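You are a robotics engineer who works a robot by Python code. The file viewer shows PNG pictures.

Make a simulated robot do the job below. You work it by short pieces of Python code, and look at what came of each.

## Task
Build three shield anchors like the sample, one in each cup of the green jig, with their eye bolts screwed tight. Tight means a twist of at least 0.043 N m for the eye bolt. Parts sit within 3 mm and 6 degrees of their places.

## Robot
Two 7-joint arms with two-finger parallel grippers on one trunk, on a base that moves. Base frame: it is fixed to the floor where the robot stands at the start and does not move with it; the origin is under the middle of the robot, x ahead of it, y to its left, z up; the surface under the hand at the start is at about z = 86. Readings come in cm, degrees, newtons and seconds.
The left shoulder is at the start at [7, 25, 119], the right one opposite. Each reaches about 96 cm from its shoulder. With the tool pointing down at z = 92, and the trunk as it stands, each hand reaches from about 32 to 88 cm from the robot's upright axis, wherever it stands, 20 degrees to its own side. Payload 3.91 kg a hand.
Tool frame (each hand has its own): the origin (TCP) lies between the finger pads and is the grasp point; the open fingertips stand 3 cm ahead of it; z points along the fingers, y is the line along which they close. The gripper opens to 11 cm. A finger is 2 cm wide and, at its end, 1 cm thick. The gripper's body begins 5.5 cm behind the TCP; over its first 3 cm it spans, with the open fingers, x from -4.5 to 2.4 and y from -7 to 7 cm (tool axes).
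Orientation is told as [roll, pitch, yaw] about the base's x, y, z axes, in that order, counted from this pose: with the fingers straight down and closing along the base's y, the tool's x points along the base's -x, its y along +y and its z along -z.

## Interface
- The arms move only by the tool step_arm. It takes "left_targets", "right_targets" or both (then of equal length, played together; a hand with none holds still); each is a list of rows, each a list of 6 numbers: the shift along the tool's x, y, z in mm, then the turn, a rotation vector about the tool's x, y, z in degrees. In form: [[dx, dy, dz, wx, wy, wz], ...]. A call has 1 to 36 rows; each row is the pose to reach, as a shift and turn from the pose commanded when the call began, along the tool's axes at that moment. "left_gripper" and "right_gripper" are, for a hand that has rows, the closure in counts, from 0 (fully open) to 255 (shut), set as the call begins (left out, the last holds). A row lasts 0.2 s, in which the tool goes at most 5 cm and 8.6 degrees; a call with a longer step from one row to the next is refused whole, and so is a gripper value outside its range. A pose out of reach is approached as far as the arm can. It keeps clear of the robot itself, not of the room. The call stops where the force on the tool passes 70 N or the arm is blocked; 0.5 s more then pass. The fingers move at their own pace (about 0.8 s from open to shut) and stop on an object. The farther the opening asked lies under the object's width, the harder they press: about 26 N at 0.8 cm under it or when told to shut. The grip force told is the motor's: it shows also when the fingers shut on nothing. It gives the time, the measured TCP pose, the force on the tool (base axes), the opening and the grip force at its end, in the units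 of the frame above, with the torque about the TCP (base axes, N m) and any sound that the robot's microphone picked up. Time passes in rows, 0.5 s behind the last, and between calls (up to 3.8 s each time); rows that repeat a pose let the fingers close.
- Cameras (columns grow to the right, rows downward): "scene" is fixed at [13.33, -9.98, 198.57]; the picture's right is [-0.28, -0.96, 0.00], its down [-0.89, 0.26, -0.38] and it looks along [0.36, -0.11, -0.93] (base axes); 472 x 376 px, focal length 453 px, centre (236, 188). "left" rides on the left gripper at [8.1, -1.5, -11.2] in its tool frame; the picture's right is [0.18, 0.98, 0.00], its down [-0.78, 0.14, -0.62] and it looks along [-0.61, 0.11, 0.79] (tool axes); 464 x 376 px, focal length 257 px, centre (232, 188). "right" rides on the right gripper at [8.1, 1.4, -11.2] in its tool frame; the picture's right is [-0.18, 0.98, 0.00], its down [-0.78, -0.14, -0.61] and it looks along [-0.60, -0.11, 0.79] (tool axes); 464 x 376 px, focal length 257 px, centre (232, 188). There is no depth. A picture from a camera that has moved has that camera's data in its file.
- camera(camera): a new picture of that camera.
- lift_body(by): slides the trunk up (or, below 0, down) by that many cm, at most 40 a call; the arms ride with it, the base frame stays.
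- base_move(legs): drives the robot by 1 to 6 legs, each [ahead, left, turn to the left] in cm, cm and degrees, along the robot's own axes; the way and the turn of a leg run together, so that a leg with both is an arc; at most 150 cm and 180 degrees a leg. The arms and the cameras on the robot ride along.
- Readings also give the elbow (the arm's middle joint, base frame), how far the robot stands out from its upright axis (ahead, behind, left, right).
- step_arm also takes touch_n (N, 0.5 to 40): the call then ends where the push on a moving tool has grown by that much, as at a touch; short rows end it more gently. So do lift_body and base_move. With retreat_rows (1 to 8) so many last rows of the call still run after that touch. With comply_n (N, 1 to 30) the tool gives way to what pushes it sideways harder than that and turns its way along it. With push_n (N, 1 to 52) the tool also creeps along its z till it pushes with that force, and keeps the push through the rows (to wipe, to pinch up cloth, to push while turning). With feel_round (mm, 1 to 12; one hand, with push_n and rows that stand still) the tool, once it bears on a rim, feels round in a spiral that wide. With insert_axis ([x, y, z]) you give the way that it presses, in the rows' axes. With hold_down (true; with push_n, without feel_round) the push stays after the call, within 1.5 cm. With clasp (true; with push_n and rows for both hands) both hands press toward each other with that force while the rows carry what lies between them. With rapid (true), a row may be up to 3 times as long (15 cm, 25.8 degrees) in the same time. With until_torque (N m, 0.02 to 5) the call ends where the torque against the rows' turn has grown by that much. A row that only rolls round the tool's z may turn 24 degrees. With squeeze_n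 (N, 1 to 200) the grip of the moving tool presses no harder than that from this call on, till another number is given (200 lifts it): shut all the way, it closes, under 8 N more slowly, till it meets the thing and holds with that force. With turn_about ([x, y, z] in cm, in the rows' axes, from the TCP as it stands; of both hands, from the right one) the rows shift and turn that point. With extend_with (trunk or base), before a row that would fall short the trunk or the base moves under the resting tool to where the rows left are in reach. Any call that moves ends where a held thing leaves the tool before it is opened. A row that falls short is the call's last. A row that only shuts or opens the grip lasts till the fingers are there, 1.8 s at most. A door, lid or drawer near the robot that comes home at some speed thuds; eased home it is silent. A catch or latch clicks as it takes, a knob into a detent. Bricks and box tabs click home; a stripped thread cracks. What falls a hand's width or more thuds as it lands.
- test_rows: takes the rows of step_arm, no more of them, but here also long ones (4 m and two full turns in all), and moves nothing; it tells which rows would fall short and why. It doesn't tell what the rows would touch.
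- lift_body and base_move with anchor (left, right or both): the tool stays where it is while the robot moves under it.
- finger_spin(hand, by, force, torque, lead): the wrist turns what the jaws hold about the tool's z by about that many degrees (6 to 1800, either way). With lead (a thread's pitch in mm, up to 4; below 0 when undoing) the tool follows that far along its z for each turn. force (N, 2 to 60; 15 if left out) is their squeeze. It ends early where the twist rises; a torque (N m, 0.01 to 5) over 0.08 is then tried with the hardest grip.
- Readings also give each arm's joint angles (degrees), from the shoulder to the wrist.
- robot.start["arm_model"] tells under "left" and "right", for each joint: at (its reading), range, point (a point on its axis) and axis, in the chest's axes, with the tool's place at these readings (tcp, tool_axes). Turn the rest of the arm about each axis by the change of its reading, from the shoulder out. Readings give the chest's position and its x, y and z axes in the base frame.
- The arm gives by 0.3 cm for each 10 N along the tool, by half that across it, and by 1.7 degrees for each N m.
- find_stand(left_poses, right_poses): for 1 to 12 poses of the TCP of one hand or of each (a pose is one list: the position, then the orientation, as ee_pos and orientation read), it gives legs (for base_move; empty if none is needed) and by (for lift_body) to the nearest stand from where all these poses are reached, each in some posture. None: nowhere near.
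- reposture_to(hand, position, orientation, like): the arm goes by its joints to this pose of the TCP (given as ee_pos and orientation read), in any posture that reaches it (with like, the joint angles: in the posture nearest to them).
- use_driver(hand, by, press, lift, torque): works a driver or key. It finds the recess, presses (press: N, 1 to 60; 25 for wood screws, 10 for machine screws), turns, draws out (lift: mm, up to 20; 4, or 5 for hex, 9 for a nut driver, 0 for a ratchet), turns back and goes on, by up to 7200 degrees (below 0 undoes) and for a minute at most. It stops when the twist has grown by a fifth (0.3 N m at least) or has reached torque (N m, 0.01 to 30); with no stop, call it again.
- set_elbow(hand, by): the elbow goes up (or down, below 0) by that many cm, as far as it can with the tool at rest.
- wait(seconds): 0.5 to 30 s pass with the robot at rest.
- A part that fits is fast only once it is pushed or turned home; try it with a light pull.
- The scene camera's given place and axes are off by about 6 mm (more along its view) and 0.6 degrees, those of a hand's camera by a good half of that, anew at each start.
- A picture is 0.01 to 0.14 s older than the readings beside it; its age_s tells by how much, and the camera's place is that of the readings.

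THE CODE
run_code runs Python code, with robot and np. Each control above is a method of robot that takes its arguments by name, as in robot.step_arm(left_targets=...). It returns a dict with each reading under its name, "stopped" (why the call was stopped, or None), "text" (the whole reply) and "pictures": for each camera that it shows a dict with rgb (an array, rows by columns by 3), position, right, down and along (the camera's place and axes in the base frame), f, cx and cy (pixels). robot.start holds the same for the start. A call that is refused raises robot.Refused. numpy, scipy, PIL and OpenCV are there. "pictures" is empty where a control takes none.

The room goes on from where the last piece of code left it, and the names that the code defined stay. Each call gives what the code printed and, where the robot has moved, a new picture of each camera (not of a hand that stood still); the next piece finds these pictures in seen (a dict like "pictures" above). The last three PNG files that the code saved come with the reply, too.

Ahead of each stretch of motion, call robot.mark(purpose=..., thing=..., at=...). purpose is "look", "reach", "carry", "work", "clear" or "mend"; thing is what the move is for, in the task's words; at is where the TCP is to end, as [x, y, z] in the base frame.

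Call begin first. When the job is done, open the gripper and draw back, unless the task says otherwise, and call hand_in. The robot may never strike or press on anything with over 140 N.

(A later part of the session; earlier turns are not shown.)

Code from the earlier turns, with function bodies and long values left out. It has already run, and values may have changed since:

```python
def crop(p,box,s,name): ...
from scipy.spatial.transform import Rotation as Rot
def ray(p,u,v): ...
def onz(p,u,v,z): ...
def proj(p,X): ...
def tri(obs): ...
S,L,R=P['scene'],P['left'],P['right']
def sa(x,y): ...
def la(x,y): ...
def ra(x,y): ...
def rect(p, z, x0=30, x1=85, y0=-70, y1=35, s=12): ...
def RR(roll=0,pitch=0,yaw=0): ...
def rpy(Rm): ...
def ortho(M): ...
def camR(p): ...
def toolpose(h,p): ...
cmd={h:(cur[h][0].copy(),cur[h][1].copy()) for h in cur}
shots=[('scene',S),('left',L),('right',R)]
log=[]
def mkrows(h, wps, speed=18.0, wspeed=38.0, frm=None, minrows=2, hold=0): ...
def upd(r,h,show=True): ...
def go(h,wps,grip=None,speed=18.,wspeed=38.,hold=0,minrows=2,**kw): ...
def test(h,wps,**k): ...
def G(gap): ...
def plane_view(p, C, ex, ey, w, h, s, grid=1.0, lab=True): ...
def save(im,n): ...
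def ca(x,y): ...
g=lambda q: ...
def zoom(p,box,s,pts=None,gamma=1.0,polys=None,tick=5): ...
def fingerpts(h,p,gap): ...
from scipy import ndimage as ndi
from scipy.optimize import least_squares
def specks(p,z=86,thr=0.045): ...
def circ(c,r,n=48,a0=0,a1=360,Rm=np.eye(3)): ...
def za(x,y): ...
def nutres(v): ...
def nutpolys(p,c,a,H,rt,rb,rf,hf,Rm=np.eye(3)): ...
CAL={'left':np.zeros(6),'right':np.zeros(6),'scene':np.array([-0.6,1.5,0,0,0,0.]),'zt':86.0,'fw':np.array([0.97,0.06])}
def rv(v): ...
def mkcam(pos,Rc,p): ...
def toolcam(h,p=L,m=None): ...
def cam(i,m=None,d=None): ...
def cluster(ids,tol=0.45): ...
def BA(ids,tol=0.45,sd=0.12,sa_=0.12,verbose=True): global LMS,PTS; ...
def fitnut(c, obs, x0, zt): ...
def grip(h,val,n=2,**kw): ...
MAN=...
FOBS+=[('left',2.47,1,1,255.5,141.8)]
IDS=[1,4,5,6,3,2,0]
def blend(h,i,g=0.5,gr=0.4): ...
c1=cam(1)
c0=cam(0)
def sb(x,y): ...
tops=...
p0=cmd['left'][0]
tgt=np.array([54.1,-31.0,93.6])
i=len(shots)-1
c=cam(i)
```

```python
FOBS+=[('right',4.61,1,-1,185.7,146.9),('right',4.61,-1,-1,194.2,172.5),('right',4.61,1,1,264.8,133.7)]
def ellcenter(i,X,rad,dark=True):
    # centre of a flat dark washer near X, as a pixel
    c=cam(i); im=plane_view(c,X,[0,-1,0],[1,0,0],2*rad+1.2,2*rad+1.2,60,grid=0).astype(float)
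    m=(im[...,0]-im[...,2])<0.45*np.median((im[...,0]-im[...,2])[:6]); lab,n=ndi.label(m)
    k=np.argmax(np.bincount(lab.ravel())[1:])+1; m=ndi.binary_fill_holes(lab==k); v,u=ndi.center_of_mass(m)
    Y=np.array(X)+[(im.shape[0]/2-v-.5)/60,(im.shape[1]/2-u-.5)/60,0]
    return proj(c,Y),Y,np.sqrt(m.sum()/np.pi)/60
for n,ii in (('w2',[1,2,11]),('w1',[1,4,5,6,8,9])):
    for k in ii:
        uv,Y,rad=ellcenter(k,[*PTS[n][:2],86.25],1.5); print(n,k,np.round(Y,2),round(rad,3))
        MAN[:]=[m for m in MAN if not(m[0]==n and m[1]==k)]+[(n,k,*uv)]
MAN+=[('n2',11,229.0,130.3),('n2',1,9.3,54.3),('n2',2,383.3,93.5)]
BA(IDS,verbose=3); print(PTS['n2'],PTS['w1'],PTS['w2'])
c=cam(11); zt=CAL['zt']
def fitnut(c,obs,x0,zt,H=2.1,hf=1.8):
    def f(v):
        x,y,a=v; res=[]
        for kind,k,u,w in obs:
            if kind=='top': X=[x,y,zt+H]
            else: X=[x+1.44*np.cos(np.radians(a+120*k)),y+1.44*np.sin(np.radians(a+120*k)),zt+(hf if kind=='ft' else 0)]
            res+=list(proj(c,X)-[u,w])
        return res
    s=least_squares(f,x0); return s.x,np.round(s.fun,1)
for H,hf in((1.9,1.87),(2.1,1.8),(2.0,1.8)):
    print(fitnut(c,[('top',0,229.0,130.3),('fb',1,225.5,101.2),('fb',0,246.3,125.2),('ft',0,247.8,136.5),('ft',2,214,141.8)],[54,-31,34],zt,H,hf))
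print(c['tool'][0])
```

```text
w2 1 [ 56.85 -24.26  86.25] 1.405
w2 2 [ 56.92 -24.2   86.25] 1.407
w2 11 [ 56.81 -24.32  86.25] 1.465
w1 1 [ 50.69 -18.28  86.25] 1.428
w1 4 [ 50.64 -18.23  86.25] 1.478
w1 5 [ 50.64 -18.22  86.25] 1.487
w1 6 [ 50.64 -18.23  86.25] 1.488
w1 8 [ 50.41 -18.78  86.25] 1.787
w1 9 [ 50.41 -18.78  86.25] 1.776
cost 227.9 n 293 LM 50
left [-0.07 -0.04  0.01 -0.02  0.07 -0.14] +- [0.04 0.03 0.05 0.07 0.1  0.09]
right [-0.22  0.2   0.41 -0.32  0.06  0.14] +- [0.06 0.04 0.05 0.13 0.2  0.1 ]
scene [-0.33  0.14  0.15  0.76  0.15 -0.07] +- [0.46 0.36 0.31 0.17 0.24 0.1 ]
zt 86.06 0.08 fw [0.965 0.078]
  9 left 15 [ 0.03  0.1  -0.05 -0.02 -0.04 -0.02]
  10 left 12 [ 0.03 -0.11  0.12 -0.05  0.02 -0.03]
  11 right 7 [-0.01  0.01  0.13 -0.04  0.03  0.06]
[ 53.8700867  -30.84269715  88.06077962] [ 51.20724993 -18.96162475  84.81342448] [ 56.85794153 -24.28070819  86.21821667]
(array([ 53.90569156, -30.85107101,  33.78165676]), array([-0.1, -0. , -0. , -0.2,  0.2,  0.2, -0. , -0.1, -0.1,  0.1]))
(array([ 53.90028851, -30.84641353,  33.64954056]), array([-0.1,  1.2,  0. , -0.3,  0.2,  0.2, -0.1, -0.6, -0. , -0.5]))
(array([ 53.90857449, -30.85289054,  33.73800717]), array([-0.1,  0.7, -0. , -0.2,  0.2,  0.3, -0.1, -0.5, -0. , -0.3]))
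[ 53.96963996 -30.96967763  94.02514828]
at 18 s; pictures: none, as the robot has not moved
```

```python
MAN[:]=[m for m in MAN if not(m[0]=='w1' and m[1] in(8,9))]
BA(IDS,verbose=2); c=cam(11); zt=CAL['zt']
nx,e=fitnut(c,[('top',0,229.0,130.3),('fb',1,225.5,101.2),('fb',0,246.3,125.2),('ft',0,247.8,136.5),('ft',2,214,141.8)],[54,-31,34],zt,1.9,1.87); print(nx,e)
blend('right',11,0.85,0.5)
psi=nx[2]-60; tgt=np.array([nx[0]+0.3*np.cos(np.radians(psi)),nx[1]+0.3*np.sin(np.radians(psi)),zt+1.1+3])
robot.mark(purpose="reach",thing="second red cone nut",at=tgt.round(1).tolist())
r=go('right',[(tgt,RR(0,0,psi))],speed=8); IDS.append(len(shots)-1)
r=grip('right',255,n=1,squeeze_n=12); i=len(shots)-1; IDS.append(i)
BA(IDS,verbose=2); c=cam(i); print(cam(i-1)['tool'][0],c['tool'][0],tgt)
save(zoom(c,(180,90,290,190),9,gamma=.7,polys=nutpolys(c,[nx[0],nx[1],zt],nx[2],1.9,.81,.97,1.44,1.87)),'a.png')
save(plane_view(cam(0),[42.6,-17.3,90.2],[0,-1,0],[1,0,0],26,8,50),'b.png')
save(np.hstack([plane_view(cam(k),[42.6,-17.3,90.2],[0,-1,0],[1,0,0],6,6,70) for k in(4,7,9)]),'c.png')
```

```text
cost 179.0 n 289 LM 50
left [-0.1  -0.05  0.   -0.05  0.15 -0.16] +- [0.04 0.03 0.05 0.07 0.1  0.09]
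right [-0.22  0.19  0.41 -0.36  0.07  0.12] +- [0.06 0.04 0.05 0.13 0.2  0.1 ]
scene [-0.41  0.09  0.12  0.8   0.11 -0.06] +- [0.46 0.36 0.31 0.17 0.24 0.1 ]
zt 86.04 0.08 fw [0.965 0.078]
  10 left 12 [ 0.03 -0.09  0.13 -0.05  0.02 -0.04]
  11 right 7 [-0.02  0.02  0.12 -0.03  0.02  0.05]
[ 53.89677602 -30.84014251  33.76754285] [-0.1 -0.  -0.  -0.2  0.2  0.2 -0.  -0.1 -0.1  0.1]
#12 t=19.2 right cam-pose [ 54.07 -31.15  89.89] [-1.90e-01  1.00e-02 -2.64e+01] read [54.08, -30.97, 90.03] [-0.1, 0.0, -26.5] err [-0.09 -0.18 -0.25] F [0.2, 0.6, 0.0] T [0.03, 0.03, 0.01] gap 4.61 gf 0.1 stop None
    ["right joints allow a turn about the tool's z of: [100.0, -250.0]"]
#13 t=20.9 right cam-pose [ 54.15 -31.    90.05] [  0.04   0.08 -26.44] read [54.21, -31.01, 90.12] [0.1, 0.1, -26.4] err [-0.02 -0.03 -0.09] F [-1.1, -0.7, 0.6] T [-0.03, -0.03, 0.01] gap 2.46 gf 12.3 stop None
cost 190.0 n 313 LM 53
left [-0.1  -0.05  0.   -0.07  0.16 -0.14] +- [0.04 0.03 0.05 0.07 0.1  0.09]
right [-0.21  0.18  0.39 -0.39  0.05  0.12] +- [0.05 0.04 0.05 0.12 0.19 0.1 ]
scene [-0.48  0.05  0.21  0.82  0.1  -0.07] +- [0.46 0.36 0.3  0.17 0.23 0.1 ]
zt 85.99 0.08 fw [0.966 0.08 ]
  12 right 6 [ 0.07  0.16  0.14  0.05 -0.05 -0.05]
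  13 right 7 [-0.01  0.01  0.07  0.01  0.01  0.08]
[ 54.13830906 -30.98922763  90.03521737] [ 54.13827374 -30.98929546  90.12053073] [ 54.16587846 -30.97274672  90.1401023 ]
at 21 s; pictures: scene, right, a.png, b.png, c.png
```

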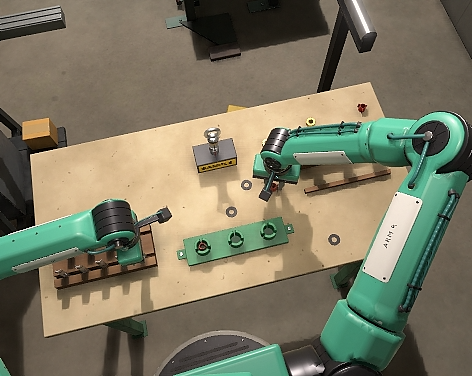

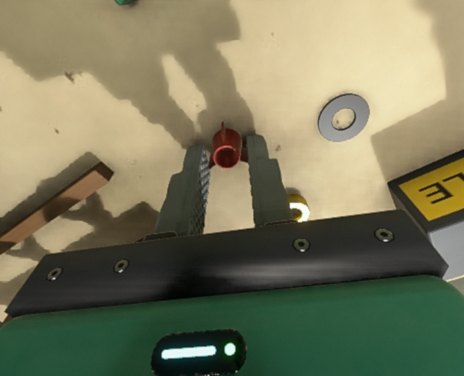

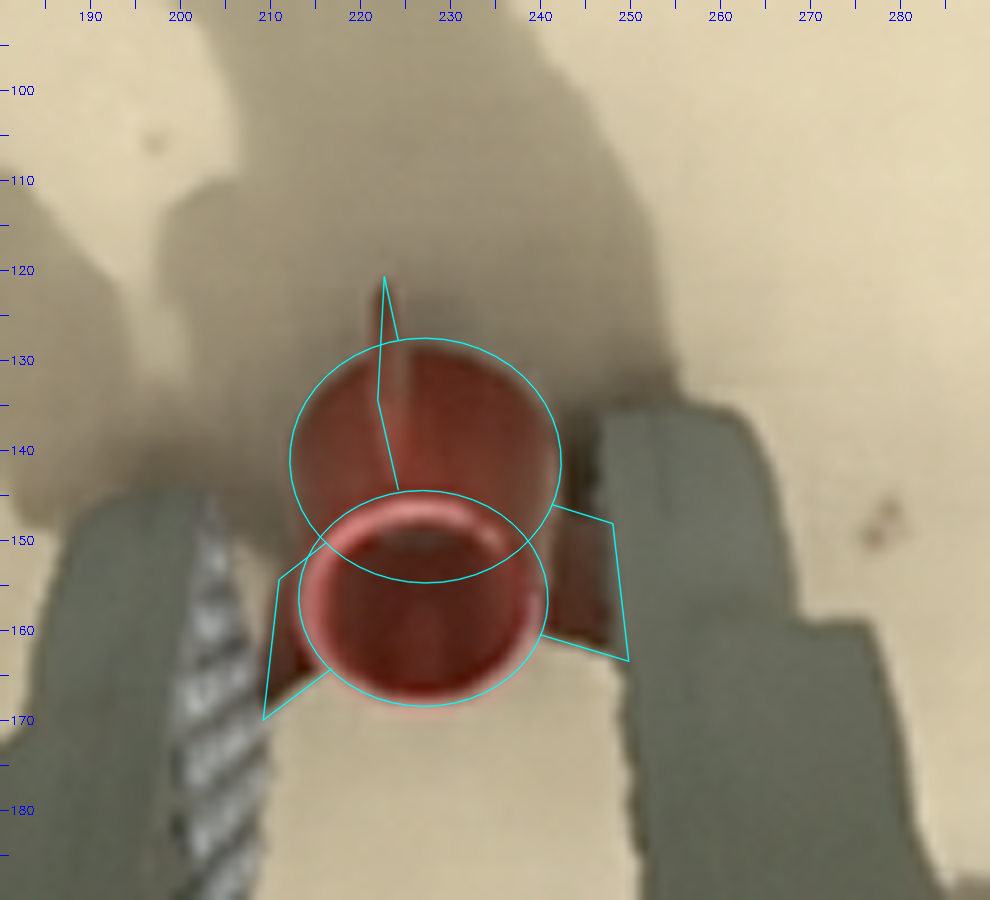

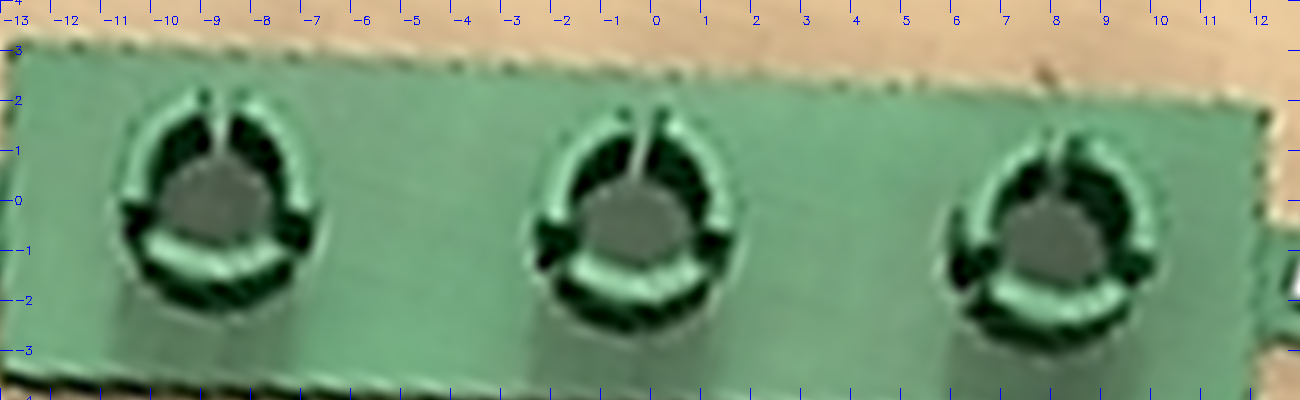

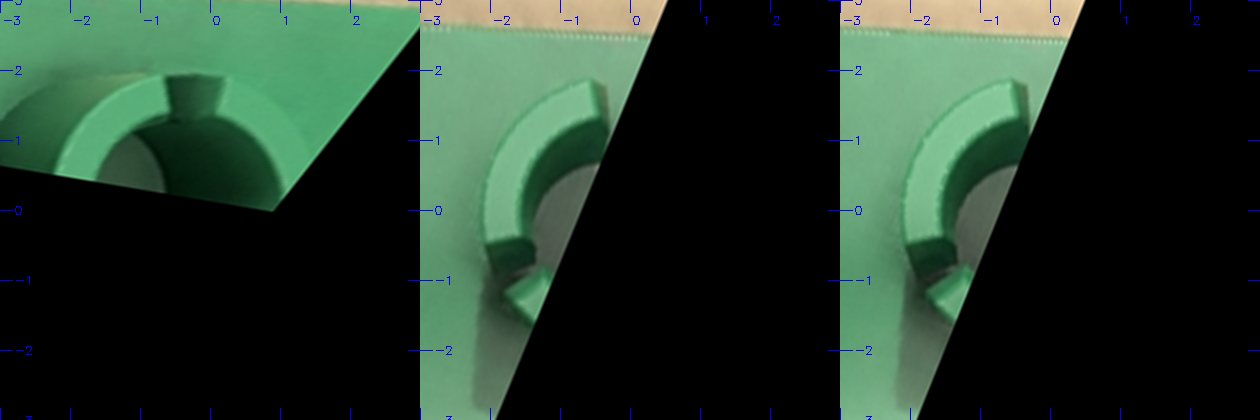

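```python
CUP={1:np.array([42.98,-8.69]),2:np.array([42.57,-17.06]),3:np.array([42.15,-25.45])}; JY=-2.8; ZR=90.05
t,Rt=cam(13)['tool']; off=Rt.T@(np.array([nx[0],nx[1],CAL['zt']])-t); print(off); off[1]=0
blend('right',13)
Rp=RR(0,0,JY-60)
tgt=np.array([*CUP[2],ZR+0.7])-Rp@off
robot.mark(purpose="carry",thing="second red cone nut",at=tgt.round(1).tolist())
p0=cmd['right'][0]
r=go('right',[((p0[0]-0.6,p0[1]+0.7,93.0),RR(0,0,-29)),((47.5,-23,95.8),RR(0,0,-48)),(tgt,Rp)],speed=15,hold=1)
i=len(shots)-1; IDS.append(i); BA(IDS,verbose=1); c=cam(i); print(c['tool'][0],tgt)
save(zoom(c,(170,70,300,190),8,gamma=.7,polys=[proj(c,circ([*CUP[2],ZR],r_)) for r_ in(1.96,1.39)]),'a.png')
```

```text
[0.27539081 0.02356574 4.12948965]
#14 t=23.2 right cam-pose [ 42.81 -17.17  94.79] [-1.00e-01  3.00e-02 -6.28e+01] read [42.78, -17.08, 94.84] [-0.1, 0.2, -62.9] err [ 0.12  0.13 -0.09] F [-0.1, 0.3, -1.0] T [0.0, 0.01, 0.01] gap 2.46 gf 12.0 stop None
    ["right joints allow a turn about the tool's z of: [20.0, -310.0]"]
cost 207.5 n 327 LM 57
left [-0.1  -0.05  0.01 -0.06  0.19 -0.14] +- [0.04 0.03 0.05 0.07 0.1  0.08]
right [-0.21  0.16  0.38 -0.44  0.08  0.08] +- [0.05 0.04 0.05 0.11 0.17 0.09]
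scene [-0.4   0.06  0.18  0.81  0.13 -0.07] +- [0.43 0.35 0.3  0.17 0.22 0.09]
zt 85.99 0.07 fw [0.966 0.08 ]
  14 right 7 [-0.1   0.03  0.08  0.02 -0.02  0.04]
[ 42.71225259 -17.13634786  94.86824007] [ 42.69588057 -17.3049371   94.87948965]
at 23 s; pictures: scene, right, a.png
```

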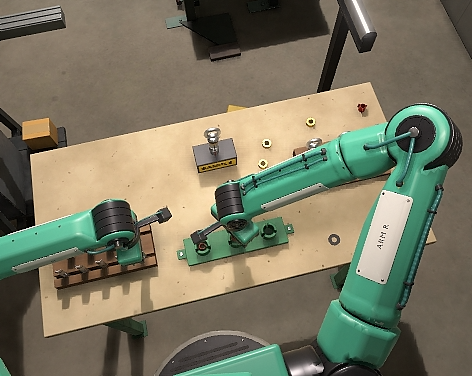

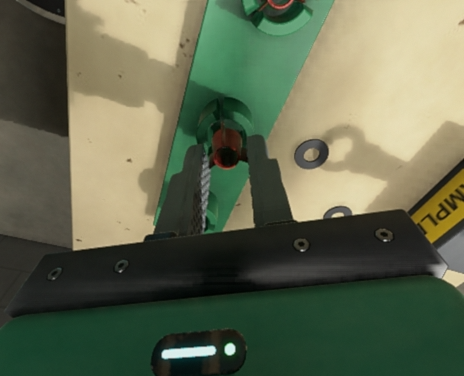

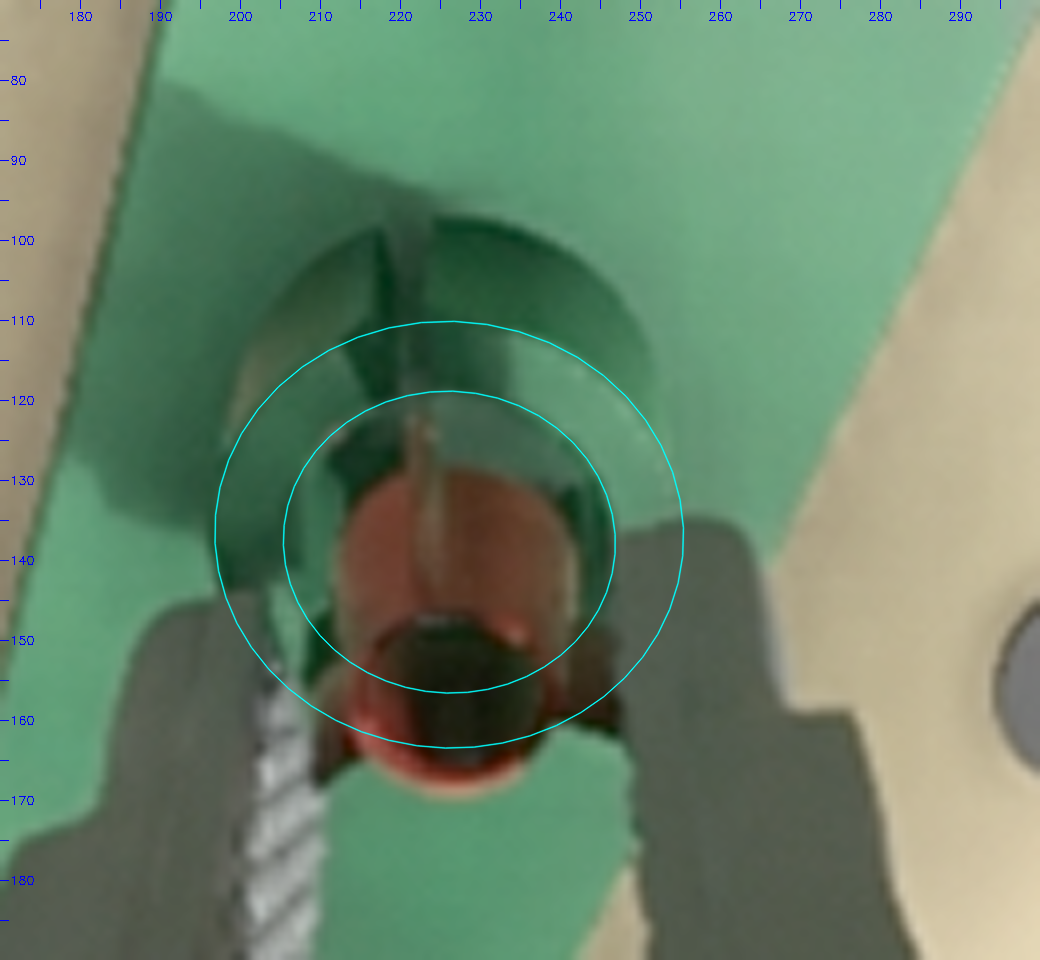

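```python
blend('right',14,0.6)
tgt=np.array([*CUP[2],0])-Rp@off; tgt[2]=ZR+3.12
robot.mark(purpose="carry",thing="second red cone nut",at=tgt.round(1).tolist())
r=go('right',[(tgt,Rp)],speed=2.5,touch_n=4); IDS.append(len(shots)-1)
if not r['stopped']:
    robot.mark(purpose="clear",thing="second red cone nut",at=tgt.round(1).tolist())
    r=grip('right',G(3.8),n=1); IDS.append(len(shots)-1)
i=len(shots)-1; BA(IDS,verbose=2); c=cam(i); print(c['tool'][0],tgt)
save(np.hstack([zoom(c,(185,85,275,185),7,gamma=.6),zoom(c,(185,85,275,185),7,gamma=.6,polys=[proj(c,circ([*CUP[2],ZR],r_)) for r_ in(1.96,1.39)]+nutpolys(c,[*CUP[2],87.45],JY,1.9,.81,.97,1.44,1.87))]),'a.png')
save(np.hstack([plane_view(cam(k),[69.8,-62.6,87.9],[0,-1,0],[1,0,0],6,6,70) for k in (2,0)]),'b.png')
```

```text
#15 t=24.8 right cam-pose [ 42.7  -17.32  93.  ] [ -0.16   0.08 -62.74] read [42.71, -17.3, 92.97] [-0.1, 0.1, -62.8] err [ 0.   -0.01 -0.17] F [0.7, -0.3, -0.2] T [-0.01, 0.01, -0.01] gap 2.46 gf 12.4 stop None
    ["right joints allow a turn about the tool's z of: [20.0, -310.0]"]
#16 t=25.3 right cam-pose [ 42.69 -17.33  93.02] [ -0.2    0.13 -62.73] read [42.7, -17.31, 92.99] [-0.1, 0.2, -62.8] err [-0.01 -0.02 -0.15] F [-0.5, 0.5, 0.1] T [0.05, -0.04, -0.03] gap 3.75 gf 0.0 stop None
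cost 211.2 n 363 LM 60
left [-0.1  -0.04  0.01 -0.05  0.16 -0.12] +- [0.04 0.02 0.04 0.07 0.1  0.08]
right [-0.23  0.17  0.37 -0.42  0.14  0.09] +- [0.05 0.03 0.05 0.1  0.16 0.08]
scene [-0.4   0.1   0.17  0.8   0.13 -0.09] +- [0.43 0.35 0.3  0.17 0.22 0.09]
zt 85.99 0.07 fw [0.966 0.079]
  15 right 10 [ 0.02 -0.01  0.03  0.01  0.02  0.03]
  16 right 10 [ 0.03 -0.01  0.03  0.01  0.03  0.02]
[ 42.71509735 -17.34169996  93.04626898] [ 42.69588057 -17.3049371   93.17      ]
at 25 s; pictures: scene, right, a.png, b.png
```

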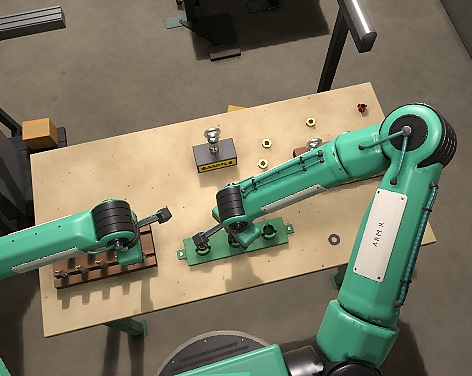

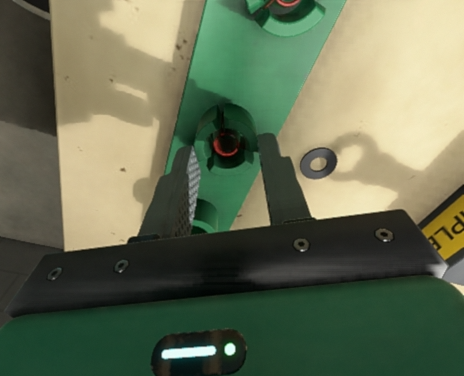

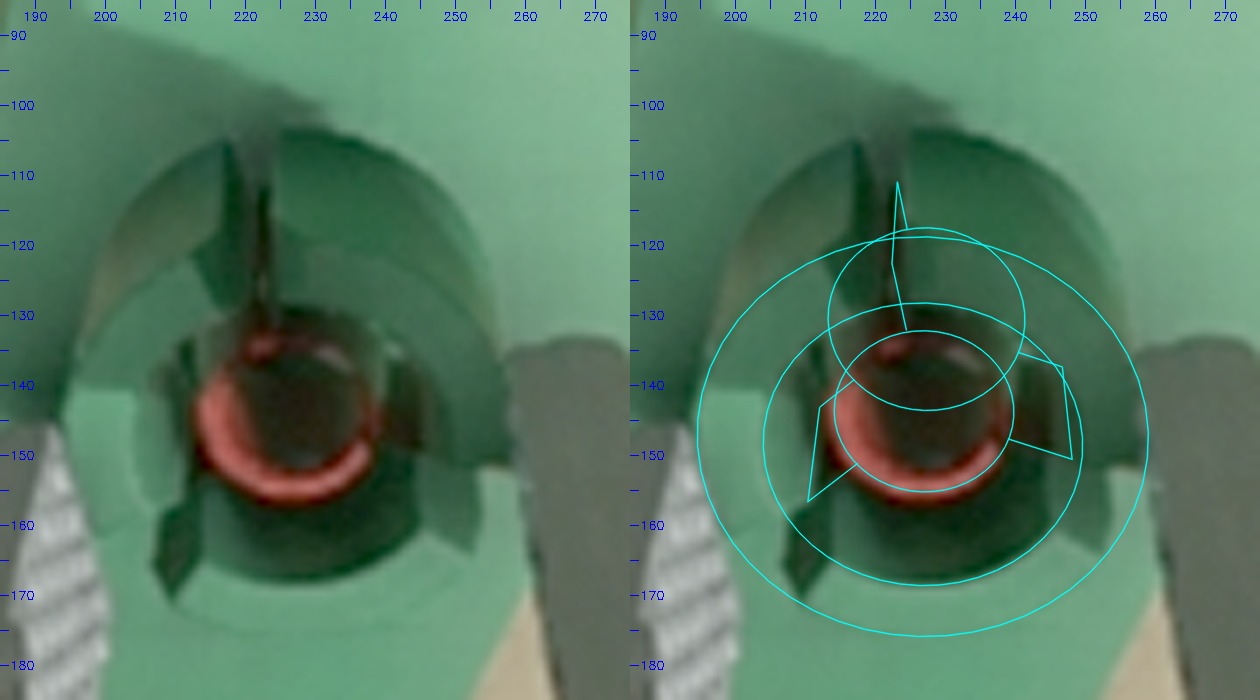

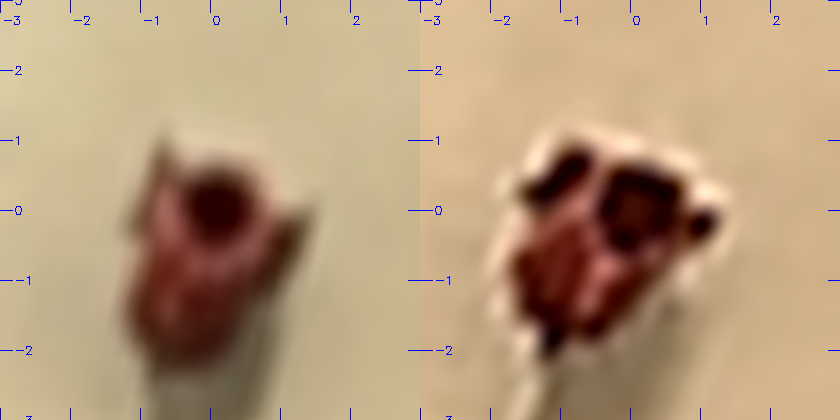

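```python
c0,c2=cam(0),cam(2)
for n,a,b in [('eye2 centre',sa(921,231),ra(371,664)),('eye3',sa(1072,200),ra(163,686)),('eye1',sa(771,264),ra(580,640)),('foot2',sa(896,289),ra(355,585)),('foot1',sa(753,318),ra(546,563)),('foot3',sa(1037,256),ra(172,605)),('blk',sa(690,373),ra(640,503))]:
    X,e=tri([(c0,*a),(c2,*b)]); print(n,np.round(X,2),e)
save(np.hstack([plane_view(c2,[60.2,-51,93],[0,-1,0],[0,0,1],26,14,45)]),'a.png')
save(zoom(S,(285,110,400,175),10),'b.png')
save(zoom(seen['scene'],(180,170,280,265),10),'c.png')
blend('right',16); p0=cmd['right'][0]
wp3=[((p0[0]+0.5,p0[1]-0.7,96.5),RR(0,0,-61)),((54,-36,103.5),RR(0,0,-48)),((67,-58,102),RR(0,0,-31)),((70.1,-62.8,94),RR(0,0,-27))]
print(test('right',wp3+[((70.1,-62.8,90),RR(0,0,-27))],speed=22))
```

```text
eye2 centre [ 58.82 -50.97  95.51] [array([-0.1,  0.3]), array([-0.1,  0.5])]
eye3 [ 58.12 -58.89  95.84] [array([-0.1,  0.3]), array([-0.2,  0.5])]
eye1 [ 59.4  -43.08  95.19] [array([-0. ,  0.3]), array([-0.1,  0.5])]
foot2 [ 58.85 -50.99  89.09] [array([ 0., -0.]), array([ 0., -0.])]
foot1 [ 59.29 -42.95  89.24] [array([0. , 0.3]), array([-0.1,  0.4])]
foot3 [ 58.42 -58.95  89.12] [array([-0. ,  0.3]), array([-0.1,  0.4])]
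blk [ 57.61 -38.9   88.4 ] [array([0., 0.]), array([-0.,  0.])]
right hand would fall short: row 16, 17, 18 (row 16: joint 1, 2, 5 at its end (1 is at the shoulder); short by 2.5 cm and 1.0 degrees; another posture of the arm reaches the last pose; with extend_with the robot looks for a place from which the rows are in reach)
at 25 s; pictures: scene, a.png, b.png, c.png
```

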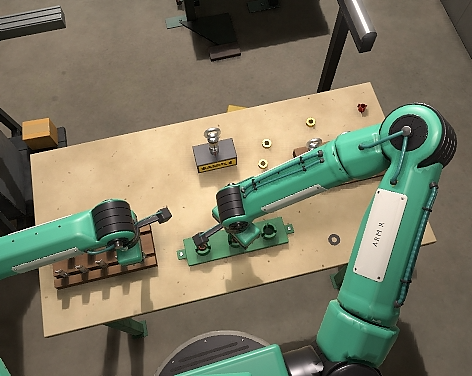

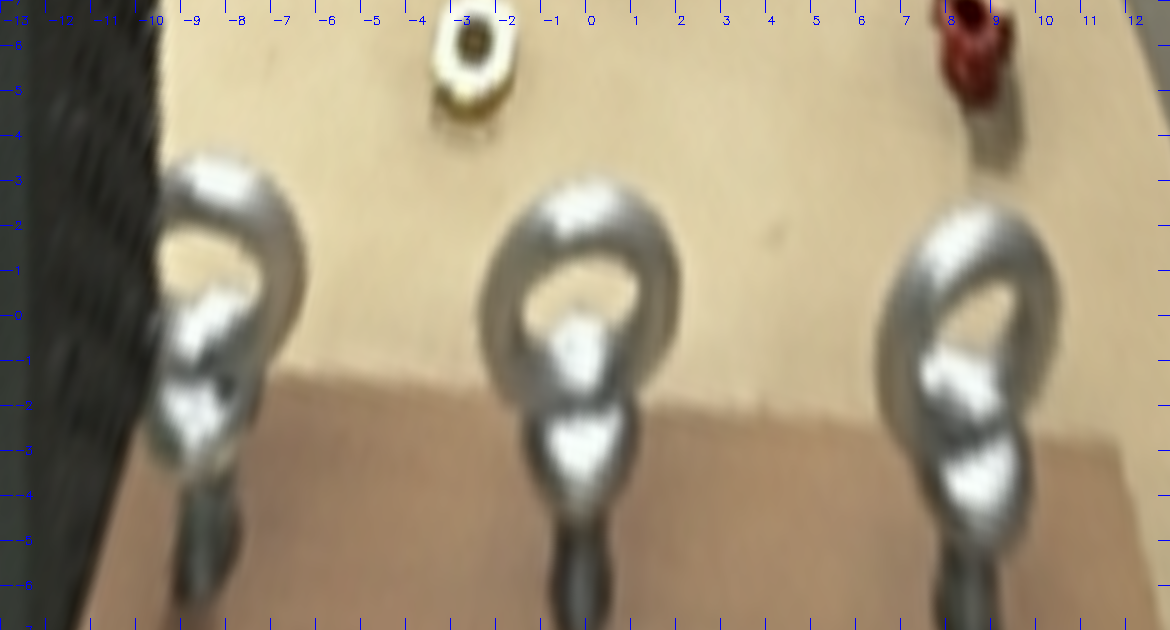

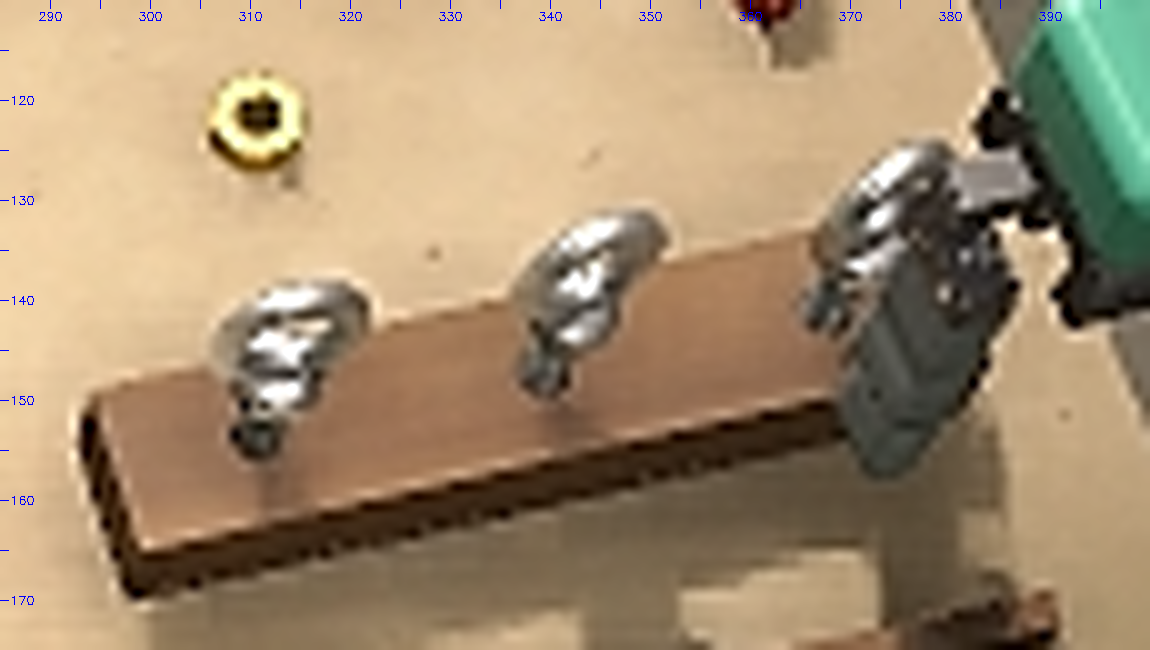

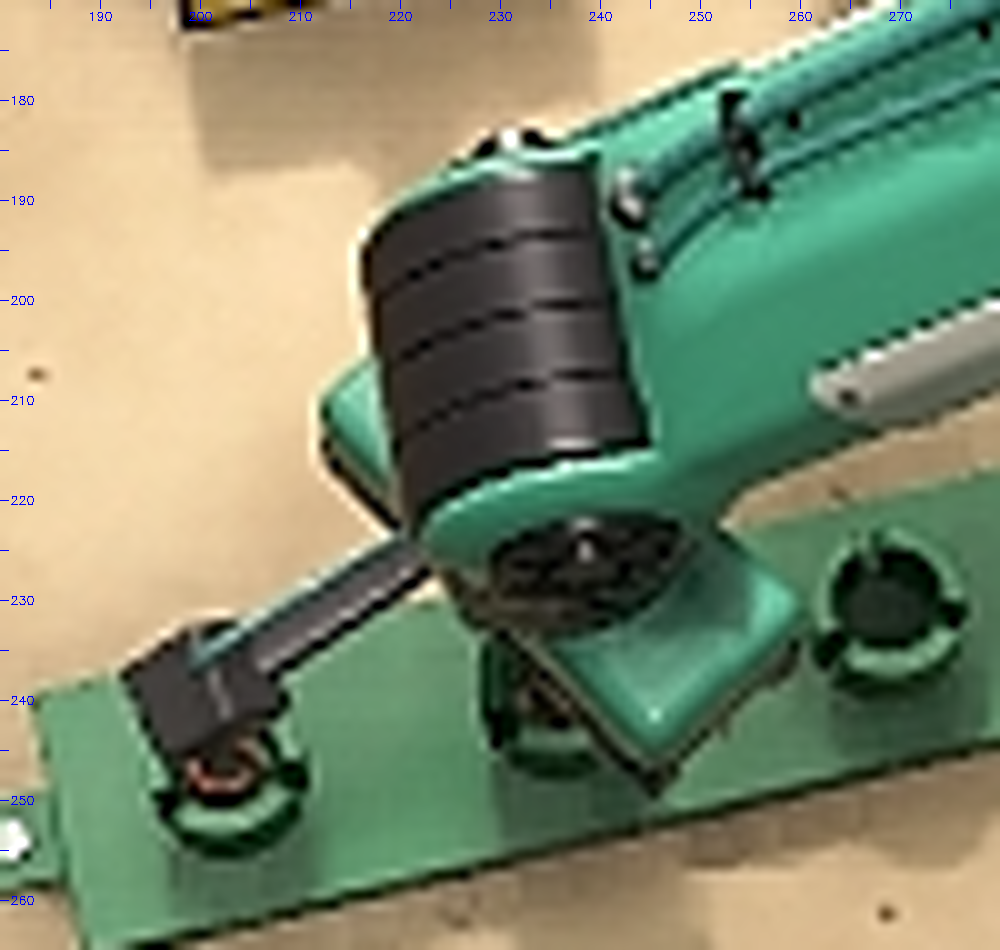

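```python
print(log[-1]['text'])
for yaw in(-27,33,-87,93):
    for z in (94,90):
        w=[wp3[0],((54,-36,103.5),RR(0,0,-62+(yaw+62)*.45)),((67,-58,102),RR(0,0,-62+(yaw+62)*.9)),((70.1,-62.8,z),RR(0,0,yaw))]
        print(yaw,z,test('right',w,speed=22))
print(robot.find_stand(right_poses=[[70.1,-62.8,90,0,0,-27]])['text'])
```

```text
time: 25.3
left_ee_pos: [44.83, 6.01, 97.55]
left_orientation: [0.1, 0.1, 87.4]
left_force: [-0.1, 0.4, 0.2]
left_mean force: [0.27, -0.11, -0.03]
left_ft_torque: [-0.01, -0.04, -0.01]
left_finger_gap: 3.45
left_grasp_force: 0.2
left_joint angles: [81.2, 29.6, -84.0, 120.3, -96.0, 95.2, -2.6]
left_elbow: [42.37, 43.12, 113.56]
right_ee_pos: [42.7, -17.31, 92.99]
right_orientation: [-0.1, 0.2, -62.8]
right_force: [-0.5, 0.5, 0.1]
right_mean force: [0.27, -0.18, -0.29]
right_ft_torque: [0.05, -0.04, -0.03]
right_finger_gap: 3.75
right_grasp_force: 0.0
right_joint angles: [-59.5, 146.1, 42.4, 129.1, 93.4, -52.2, 146.1]
right_elbow: [37.14, -46.37, 135.17]
right joints allow a turn about the tool's z of: [20.0, -310.0]
trunk travel left (down, up): [-62.5, 31.5]
robot x, y, heading: [0.06, 0.17, -0.1]
stands out: [50.5, 29.0, 49.9, 54.6]
chest position: [0.36, 0.02, 118.9]
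chest axes: [[1.0, 0.0, -0.0038], [0.0, 1.0, 0.0003], [0.0038, -0.0003, 1.0]]
-27 94 right hand would fall short: row 16, 17 (row 16: joint 1, 2, 5 at its end (1 is at the shoulder); short by 1.2 cm and 0.0 degrees; another posture of the arm reaches the last pose; with extend_with the robot looks for a place from which the rows are in reach)
-27 90 right hand would fall short: row 16, 17, 18 (row 16: joint 1, 2, 5 at its end (1 is at the shoulder); short by 0.4 cm and 0.0 degrees; another posture of the arm reaches the last pose; with extend_with the robot looks for a place from which the rows are in reach)
33 94 right hand would fall short: row 16, 17 (row 16: joint 1, 2, 5 at its end (1 is at the shoulder); short by 1.1 cm and 1.0 degrees; another posture of the arm reaches the last pose; with extend_with the robot looks for a place from which the rows are in reach)
33 90 right hand would fall short: row 17, 18 (row 17: joint 1, 2, 5 at its end (1 is at the shoulder); short by 4.3 cm and 2.0 degrees; another posture of the arm reaches the last pose; with extend_with the robot looks for a place from which the rows are in reach)
-87 94 right hand would fall short: row 16, 17 (row 16: joint 1, 2, 5 at its end (1 is at the shoulder); short by 1.2 cm and 0.0 degrees; another posture of the arm reaches the last pose; with extend_with the robot looks for a place from which the rows are in reach)
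-87 90 right hand would fall short: row 16, 17, 18 (row 16: joint 1, 2, 5 at its end (1 is at the shoulder); short by 0.4 cm and 0.0 degrees; another posture of the arm reaches the last pose; with extend_with the robot looks for a place from which the rows are in reach)
93 94 right hand would fall short: row 23, 24 (row 23: joint 1, 2, 5 at its end (1 is at the shoulder); short by 1.0 cm and 1.0 degrees; another posture of the arm reaches the last pose; with extend_with the robot looks for a place from which the rows are in reach)
93 90 right hand would fall short: row 24, 25 (row 24: joint 1, 2, 5 at its end (1 is at the shoulder); short by 3.9 cm and 4.0 degrees; another posture of the arm reaches the last pose; with extend_with the robot looks for a place from which the rows are in reach)
legs: [[15.0, 0.0, 0.0]]
by: 0.0
at 25 s; pictures: scene
```

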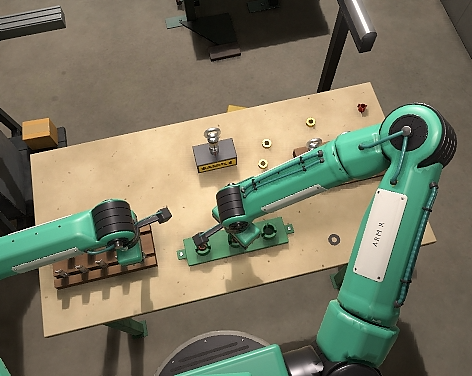

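```python
AM=robot.start['arm_model']
def FK(h,q,chest=None):
    m=AM[h]; T=np.eye(4); pts=[]
    for k in range(7):
        a=np.array(m['axis'][k]); a/=np.linalg.norm(a); p_=np.array(m['point'][k])
        pts.append(T[:3,:3]@p_+T[:3,3])
        Rk=rv(a*(q[k]-m['at'][k])); M=np.eye(4); M[:3,:3]=Rk; M[:3,3]=p_-Rk@p_; T=T@M
    ch=np.array(log[-1]['chest position']) if chest is None else np.array(chest); Ca=np.array(log[-1]['chest axes']).T
    Ca=np.eye(3)+0*Ca
    return ch+T[:3,:3]@np.array(m['tcp'])+T[:3,3],T[:3,:3]@np.array(m['tool_axes']).T,ch+np.array(pts)
def IK(h,pos,Rt,q0,chest=None,w=0.003):
    lo,hi=np.array(AM[h]['range']).T
    def f(q):
        p_,R_,_=FK(h,q,chest); return np.r_[p_-pos,0.3*Rot.from_matrix(Rt.T@R_).as_rotvec(degrees=True),w*(q-q0)]
    s=least_squares(f,np.clip(q0,lo+1.1,hi-1.1),bounds=(lo+1,hi-1)); return s.x,np.linalg.norm(s.fun[:6])
q=np.array(log[-1]['right_joint angles']); print(FK('right',q)[0],rpy(FK('right',q)[1]),FK('right',q)[2][3])
for r in log:
    if r['right_joint angles']!=log[0]['right_joint angles']: print(r['time'],r['right_joint angles'],r['right_elbow'])
rng=np.random.default_rng(0); lo,hi=np.array(AM['right']['range']).T
for pos,yaw in(((70.1,-62.8,90),-27),):
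    sol=[]
    for k in range(40):
        qq,e=IK('right',np.array(pos),RR(0,0,yaw),rng.uniform(lo,hi),w=1e-4)
        if e<0.05: sol.append((qq,FK('right',qq)[2][3]))
    for qq,el in sorted(sol,key=lambda s:s[0][0]): print(np.round(qq),np.round(el))
    print('near',IK('right',np.array(pos),RR(0,0,yaw),q))
```

```text
[ 42.41982918 -17.04086161  93.53283487] [ 1.44343430e-01 -4.66398668e-02 -6.27603104e+01] [ 36.92259039 -45.92870731 135.09707999]
4.6 [0.0, 109.7, 11.0, 104.6, 111.8, -95.1, 17.5] [9.14, -62.67, 132.5]
6.1 [0.0, 109.7, 11.0, 104.6, 111.8, -95.1, 17.5] [9.14, -62.67, 132.5]
7.8 [0.0, 109.7, 11.0, 104.6, 111.8, -95.1, 17.5] [9.14, -62.67, 132.5]
10.2 [-0.1, 109.6, 10.9, 104.7, 111.7, -94.9, 17.5] [8.77, -62.24, 132.81]
11.5 [0.0, 109.6, 10.9, 104.7, 111.7, -94.9, 17.5] [8.77, -62.24, 132.81]
12.3 [-0.1, 109.6, 10.9, 104.7, 111.7, -94.9, 17.5] [8.77, -62.24, 132.81]
14.3 [0.0, 109.5, 10.9, 104.6, 111.7, -94.9, 17.4] [8.77, -62.24, 132.81]
17.7 [-52.1, 139.1, 27.5, 110.5, 109.1, -49.8, 72.9] [32.07, -50.25, 136.74]
19.2 [-57.0, 140.6, 26.8, 108.8, 106.5, -45.8, 74.9] [34.14, -49.76, 134.58]
20.9 [-56.9, 140.5, 26.9, 108.8, 106.7, -45.8, 74.7] [34.05, -49.58, 134.61]
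23.2 [-57.6, 145.5, 43.8, 129.5, 96.1, -53.9, 145.0] [36.43, -46.49, 135.8]
24.8 [-59.5, 146.1, 42.4, 129.1, 93.3, -52.2, 146.2] [37.14, -46.37, 135.17]
25.3 [-59.5, 146.1, 42.4, 129.1, 93.4, -52.2, 146.1] [37.14, -46.37, 135.17]
[  60.   32.   -0.   37.   16. -101.    1.] [ 37. -46. 104.]
[  60.   31.    5.   37.   11. -101.   -1.] [ 38. -45. 104.]
[  60.   34.   -6.   37.   22. -100.    3.] [ 37. -47. 104.]
[  61.   29.   10.   37.    5. -101.   -3.] [ 38. -45. 104.]
[ 61.  36. -11.  37.  27. -99.   4.] [ 36. -48. 105.]
[ 63.  40. -28.  37.  43. -96.   9.] [ 35. -50. 106.]
[  63.   41.  -28.   37. -137.   96. -171.] [ 35. -50. 107.]
[ 63.  41. -28.  37.  44. -96.   9.] [ 35. -50. 107.]
[ 63.  41. -28.  37.  44. -96.   9.] [ 35. -50. 107.]
[  71.   47.  -63.   37. -108.   88. -166.] [ 34. -53. 111.]
[ 73.  14.  69.  37. 120.  92. 159.] [ 44. -37. 109.]
[ 75.  48. -73.  37.  80. -85.  15.] [ 34. -53. 112.]
[ 75.  14.  74.  37. 114.  90. 158.] [ 44. -36. 110.]
[  79.   48.  -86.   37.  -91.   82. -165.] [ 35. -53. 114.]
[  81.   48.  -91.   37.  -88.   81. -165.] [ 35. -53. 115.]
[ 83.  48. -96.  37.  97. -80.  15.] [ 35. -53. 116.]
[ 83.  13.  97.  37. -91. -82. -23.] [ 45. -36. 114.]
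[ 84.  13.  99.  37.  88.  81. 157.] [ 45. -36. 115.]
[ 85.  14. 101.  37. -95. -80. -23.] [ 45. -36. 115.]
[ 89.  15. 114.  37.  71.  76. 158.] [ 45. -37. 118.]
[  98.   22.  146.   37. -146.  -66.  -15.] [ 44. -41. 122.]
[ 98.  22. 146.  37.  34.  66. 165.] [ 44. -41. 122.]
[ 98.  22. 146.  37.  34.  66. 165.] [ 44. -41. 122.]
near (array([-65.        , 143.75080173,   0.17078742,  58.80211558,
       161.36891525, -45.25528733,   4.88060162]), np.float64(3.886195284932839))
at 25 s; pictures: none, as the robot has not moved
```

```python
save(zoom(S,(290,0,420,130),8,gamma=.6,tick=10),'a.png')
save(zoom(R,(150,190,330,260),7,gamma=.6,tick=10),'b.png')
save(zoom(S,(0,0,472,376),3,gamma=.7,tick=20),'c.png')
```

```text
at 25 s; pictures: a.png, b.png, c.png
```

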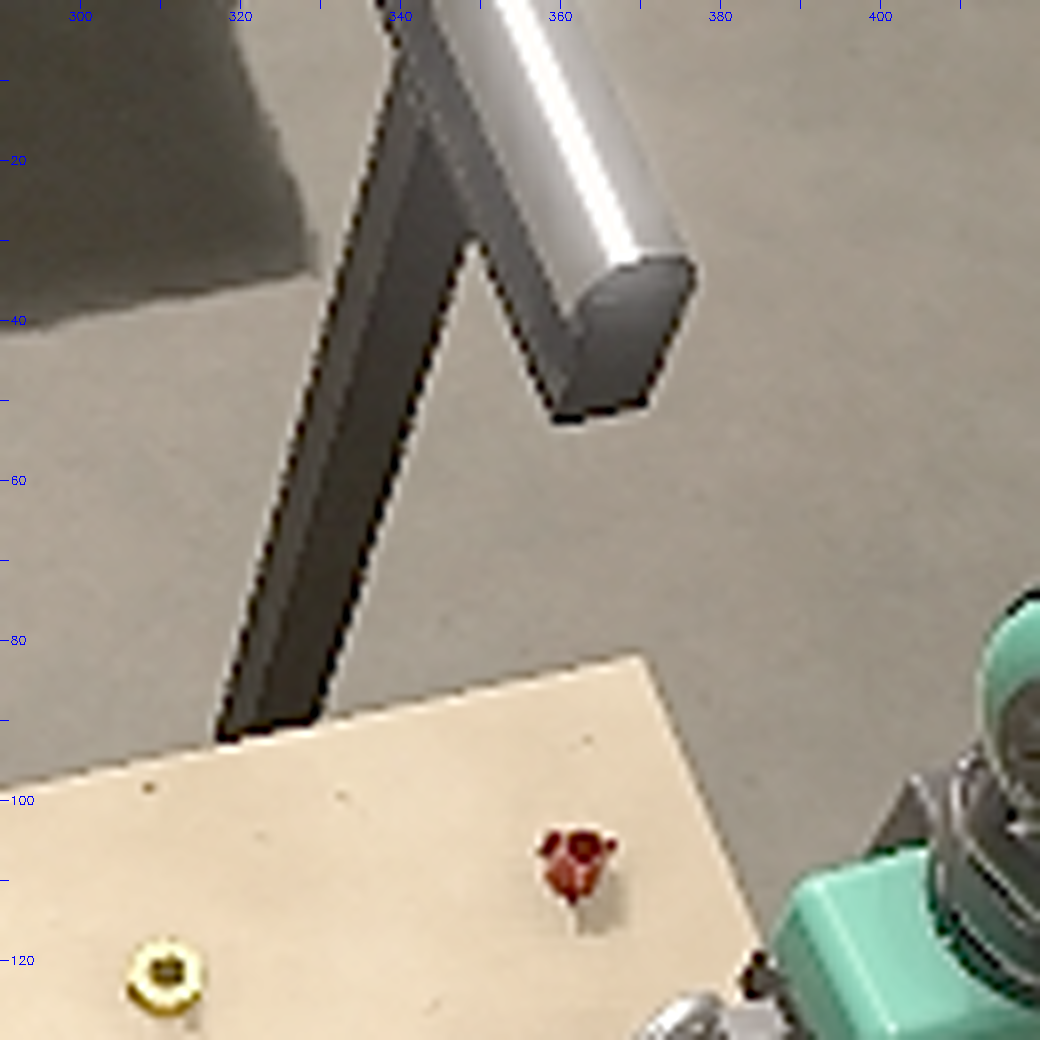

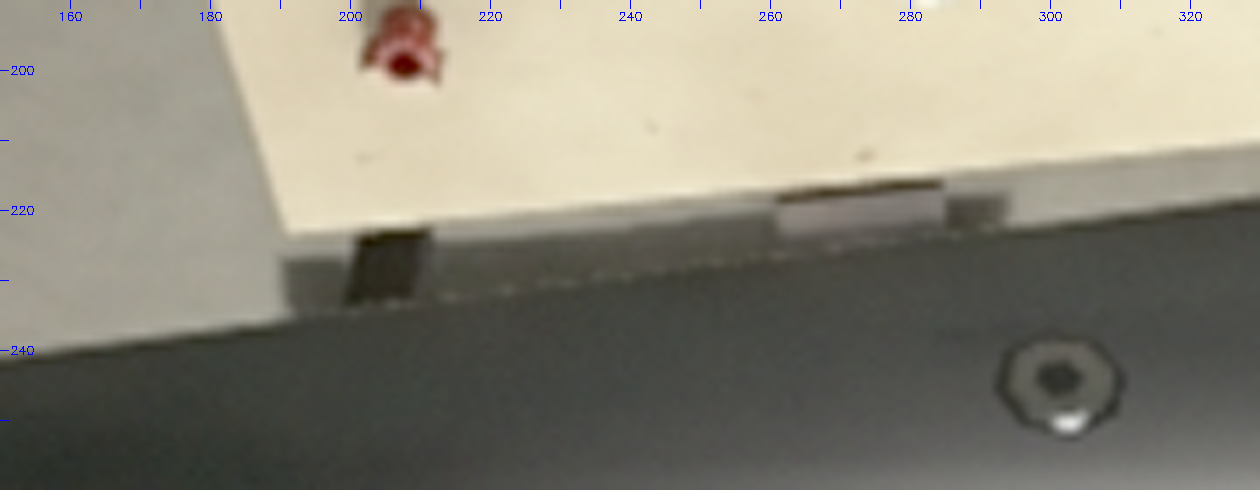

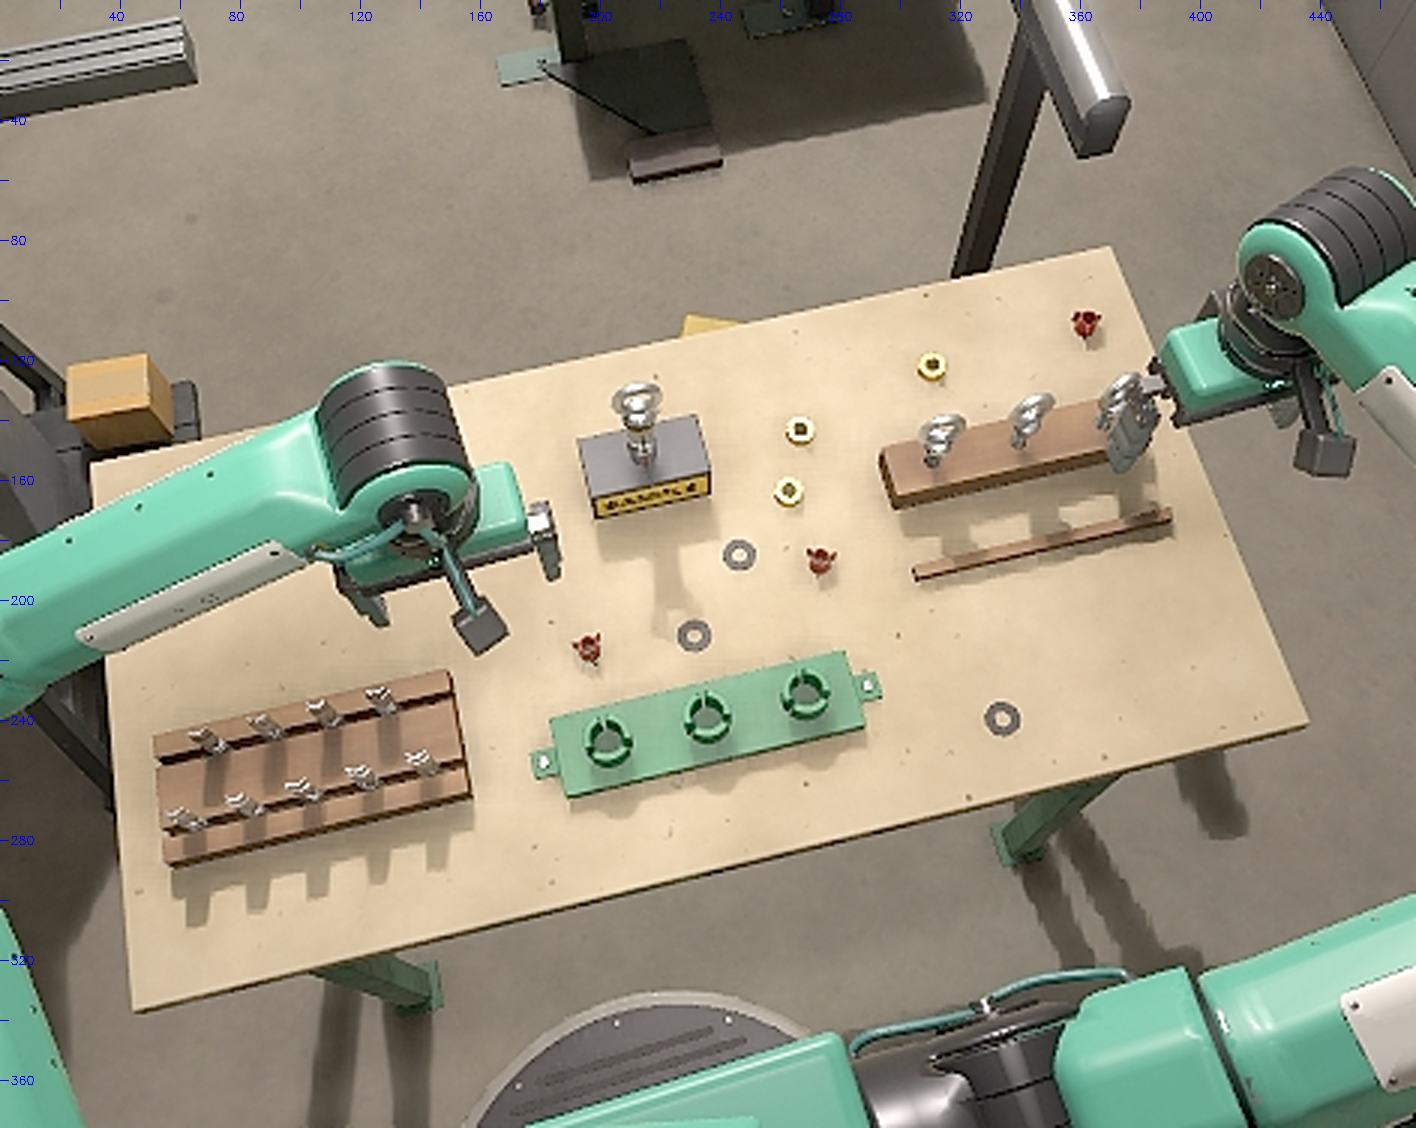

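```python
def sim(qa,qb,n=11):
    for s in np.linspace(0,1,n):
        p_,R_,pts=FK('right',qa+(qb-qa)*s); print(round(s,1),np.round(p_),'tilt',round(np.degrees(np.arccos(-R_[2,2]))),'elbow',np.round(pts[3]))
for A,ya in (((44,-20,105),-60),((48,-45,106),-40)):
    qa,e=IK('right',np.array(A,float),RR(0,0,ya),q); print('A',np.round(qa),e)
    for like in([83,48,-96,45,97,-85,15],[65,45,-40,45,60,-100,15]):
        qb,e=IK('right',np.array([69,-62,105.]),RR(0,0,-27),np.array(like,float)); print('B',np.round(qb),e)
        sim(qa,qb,9)
```

```text
A [-48. 137.  49. 128. 110. -66. 129.] 0.0013759980458176134
B [ 97.  53. -95.  46.  93. -93.  20.] 0.00039910796383649683
code32:4: RuntimeWarning: invalid value encountered in arccos
  p_,R_,pts=FK('right',qa+(qb-qa)*s); print(round(s,1),np.round(p_),'tilt',round(np.degrees(np.arccos(-R_[2,2]))),'elbow',np.round(pts[3]))
Traceback (most recent call last):
  File "code32", line 9, in <module>
    sim(qa,qb,9)
    ~~~^^^^^^^^^
  File "code32", line 4, in sim
    p_,R_,pts=FK('right',qa+(qb-qa)*s); print(round(s,1),np.round(p_),'tilt',round(np.degrees(np.arccos(-R_[2,2]))),'elbow',np.round(pts[3]))
                                                                             ~~~~~^^^^^^^^^^^^^^^^^^^^^^^^^^^^^^^^^
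ValueError: cannot convert float NaN to integer
at 25 s; pictures: none, as the robot has not moved
```

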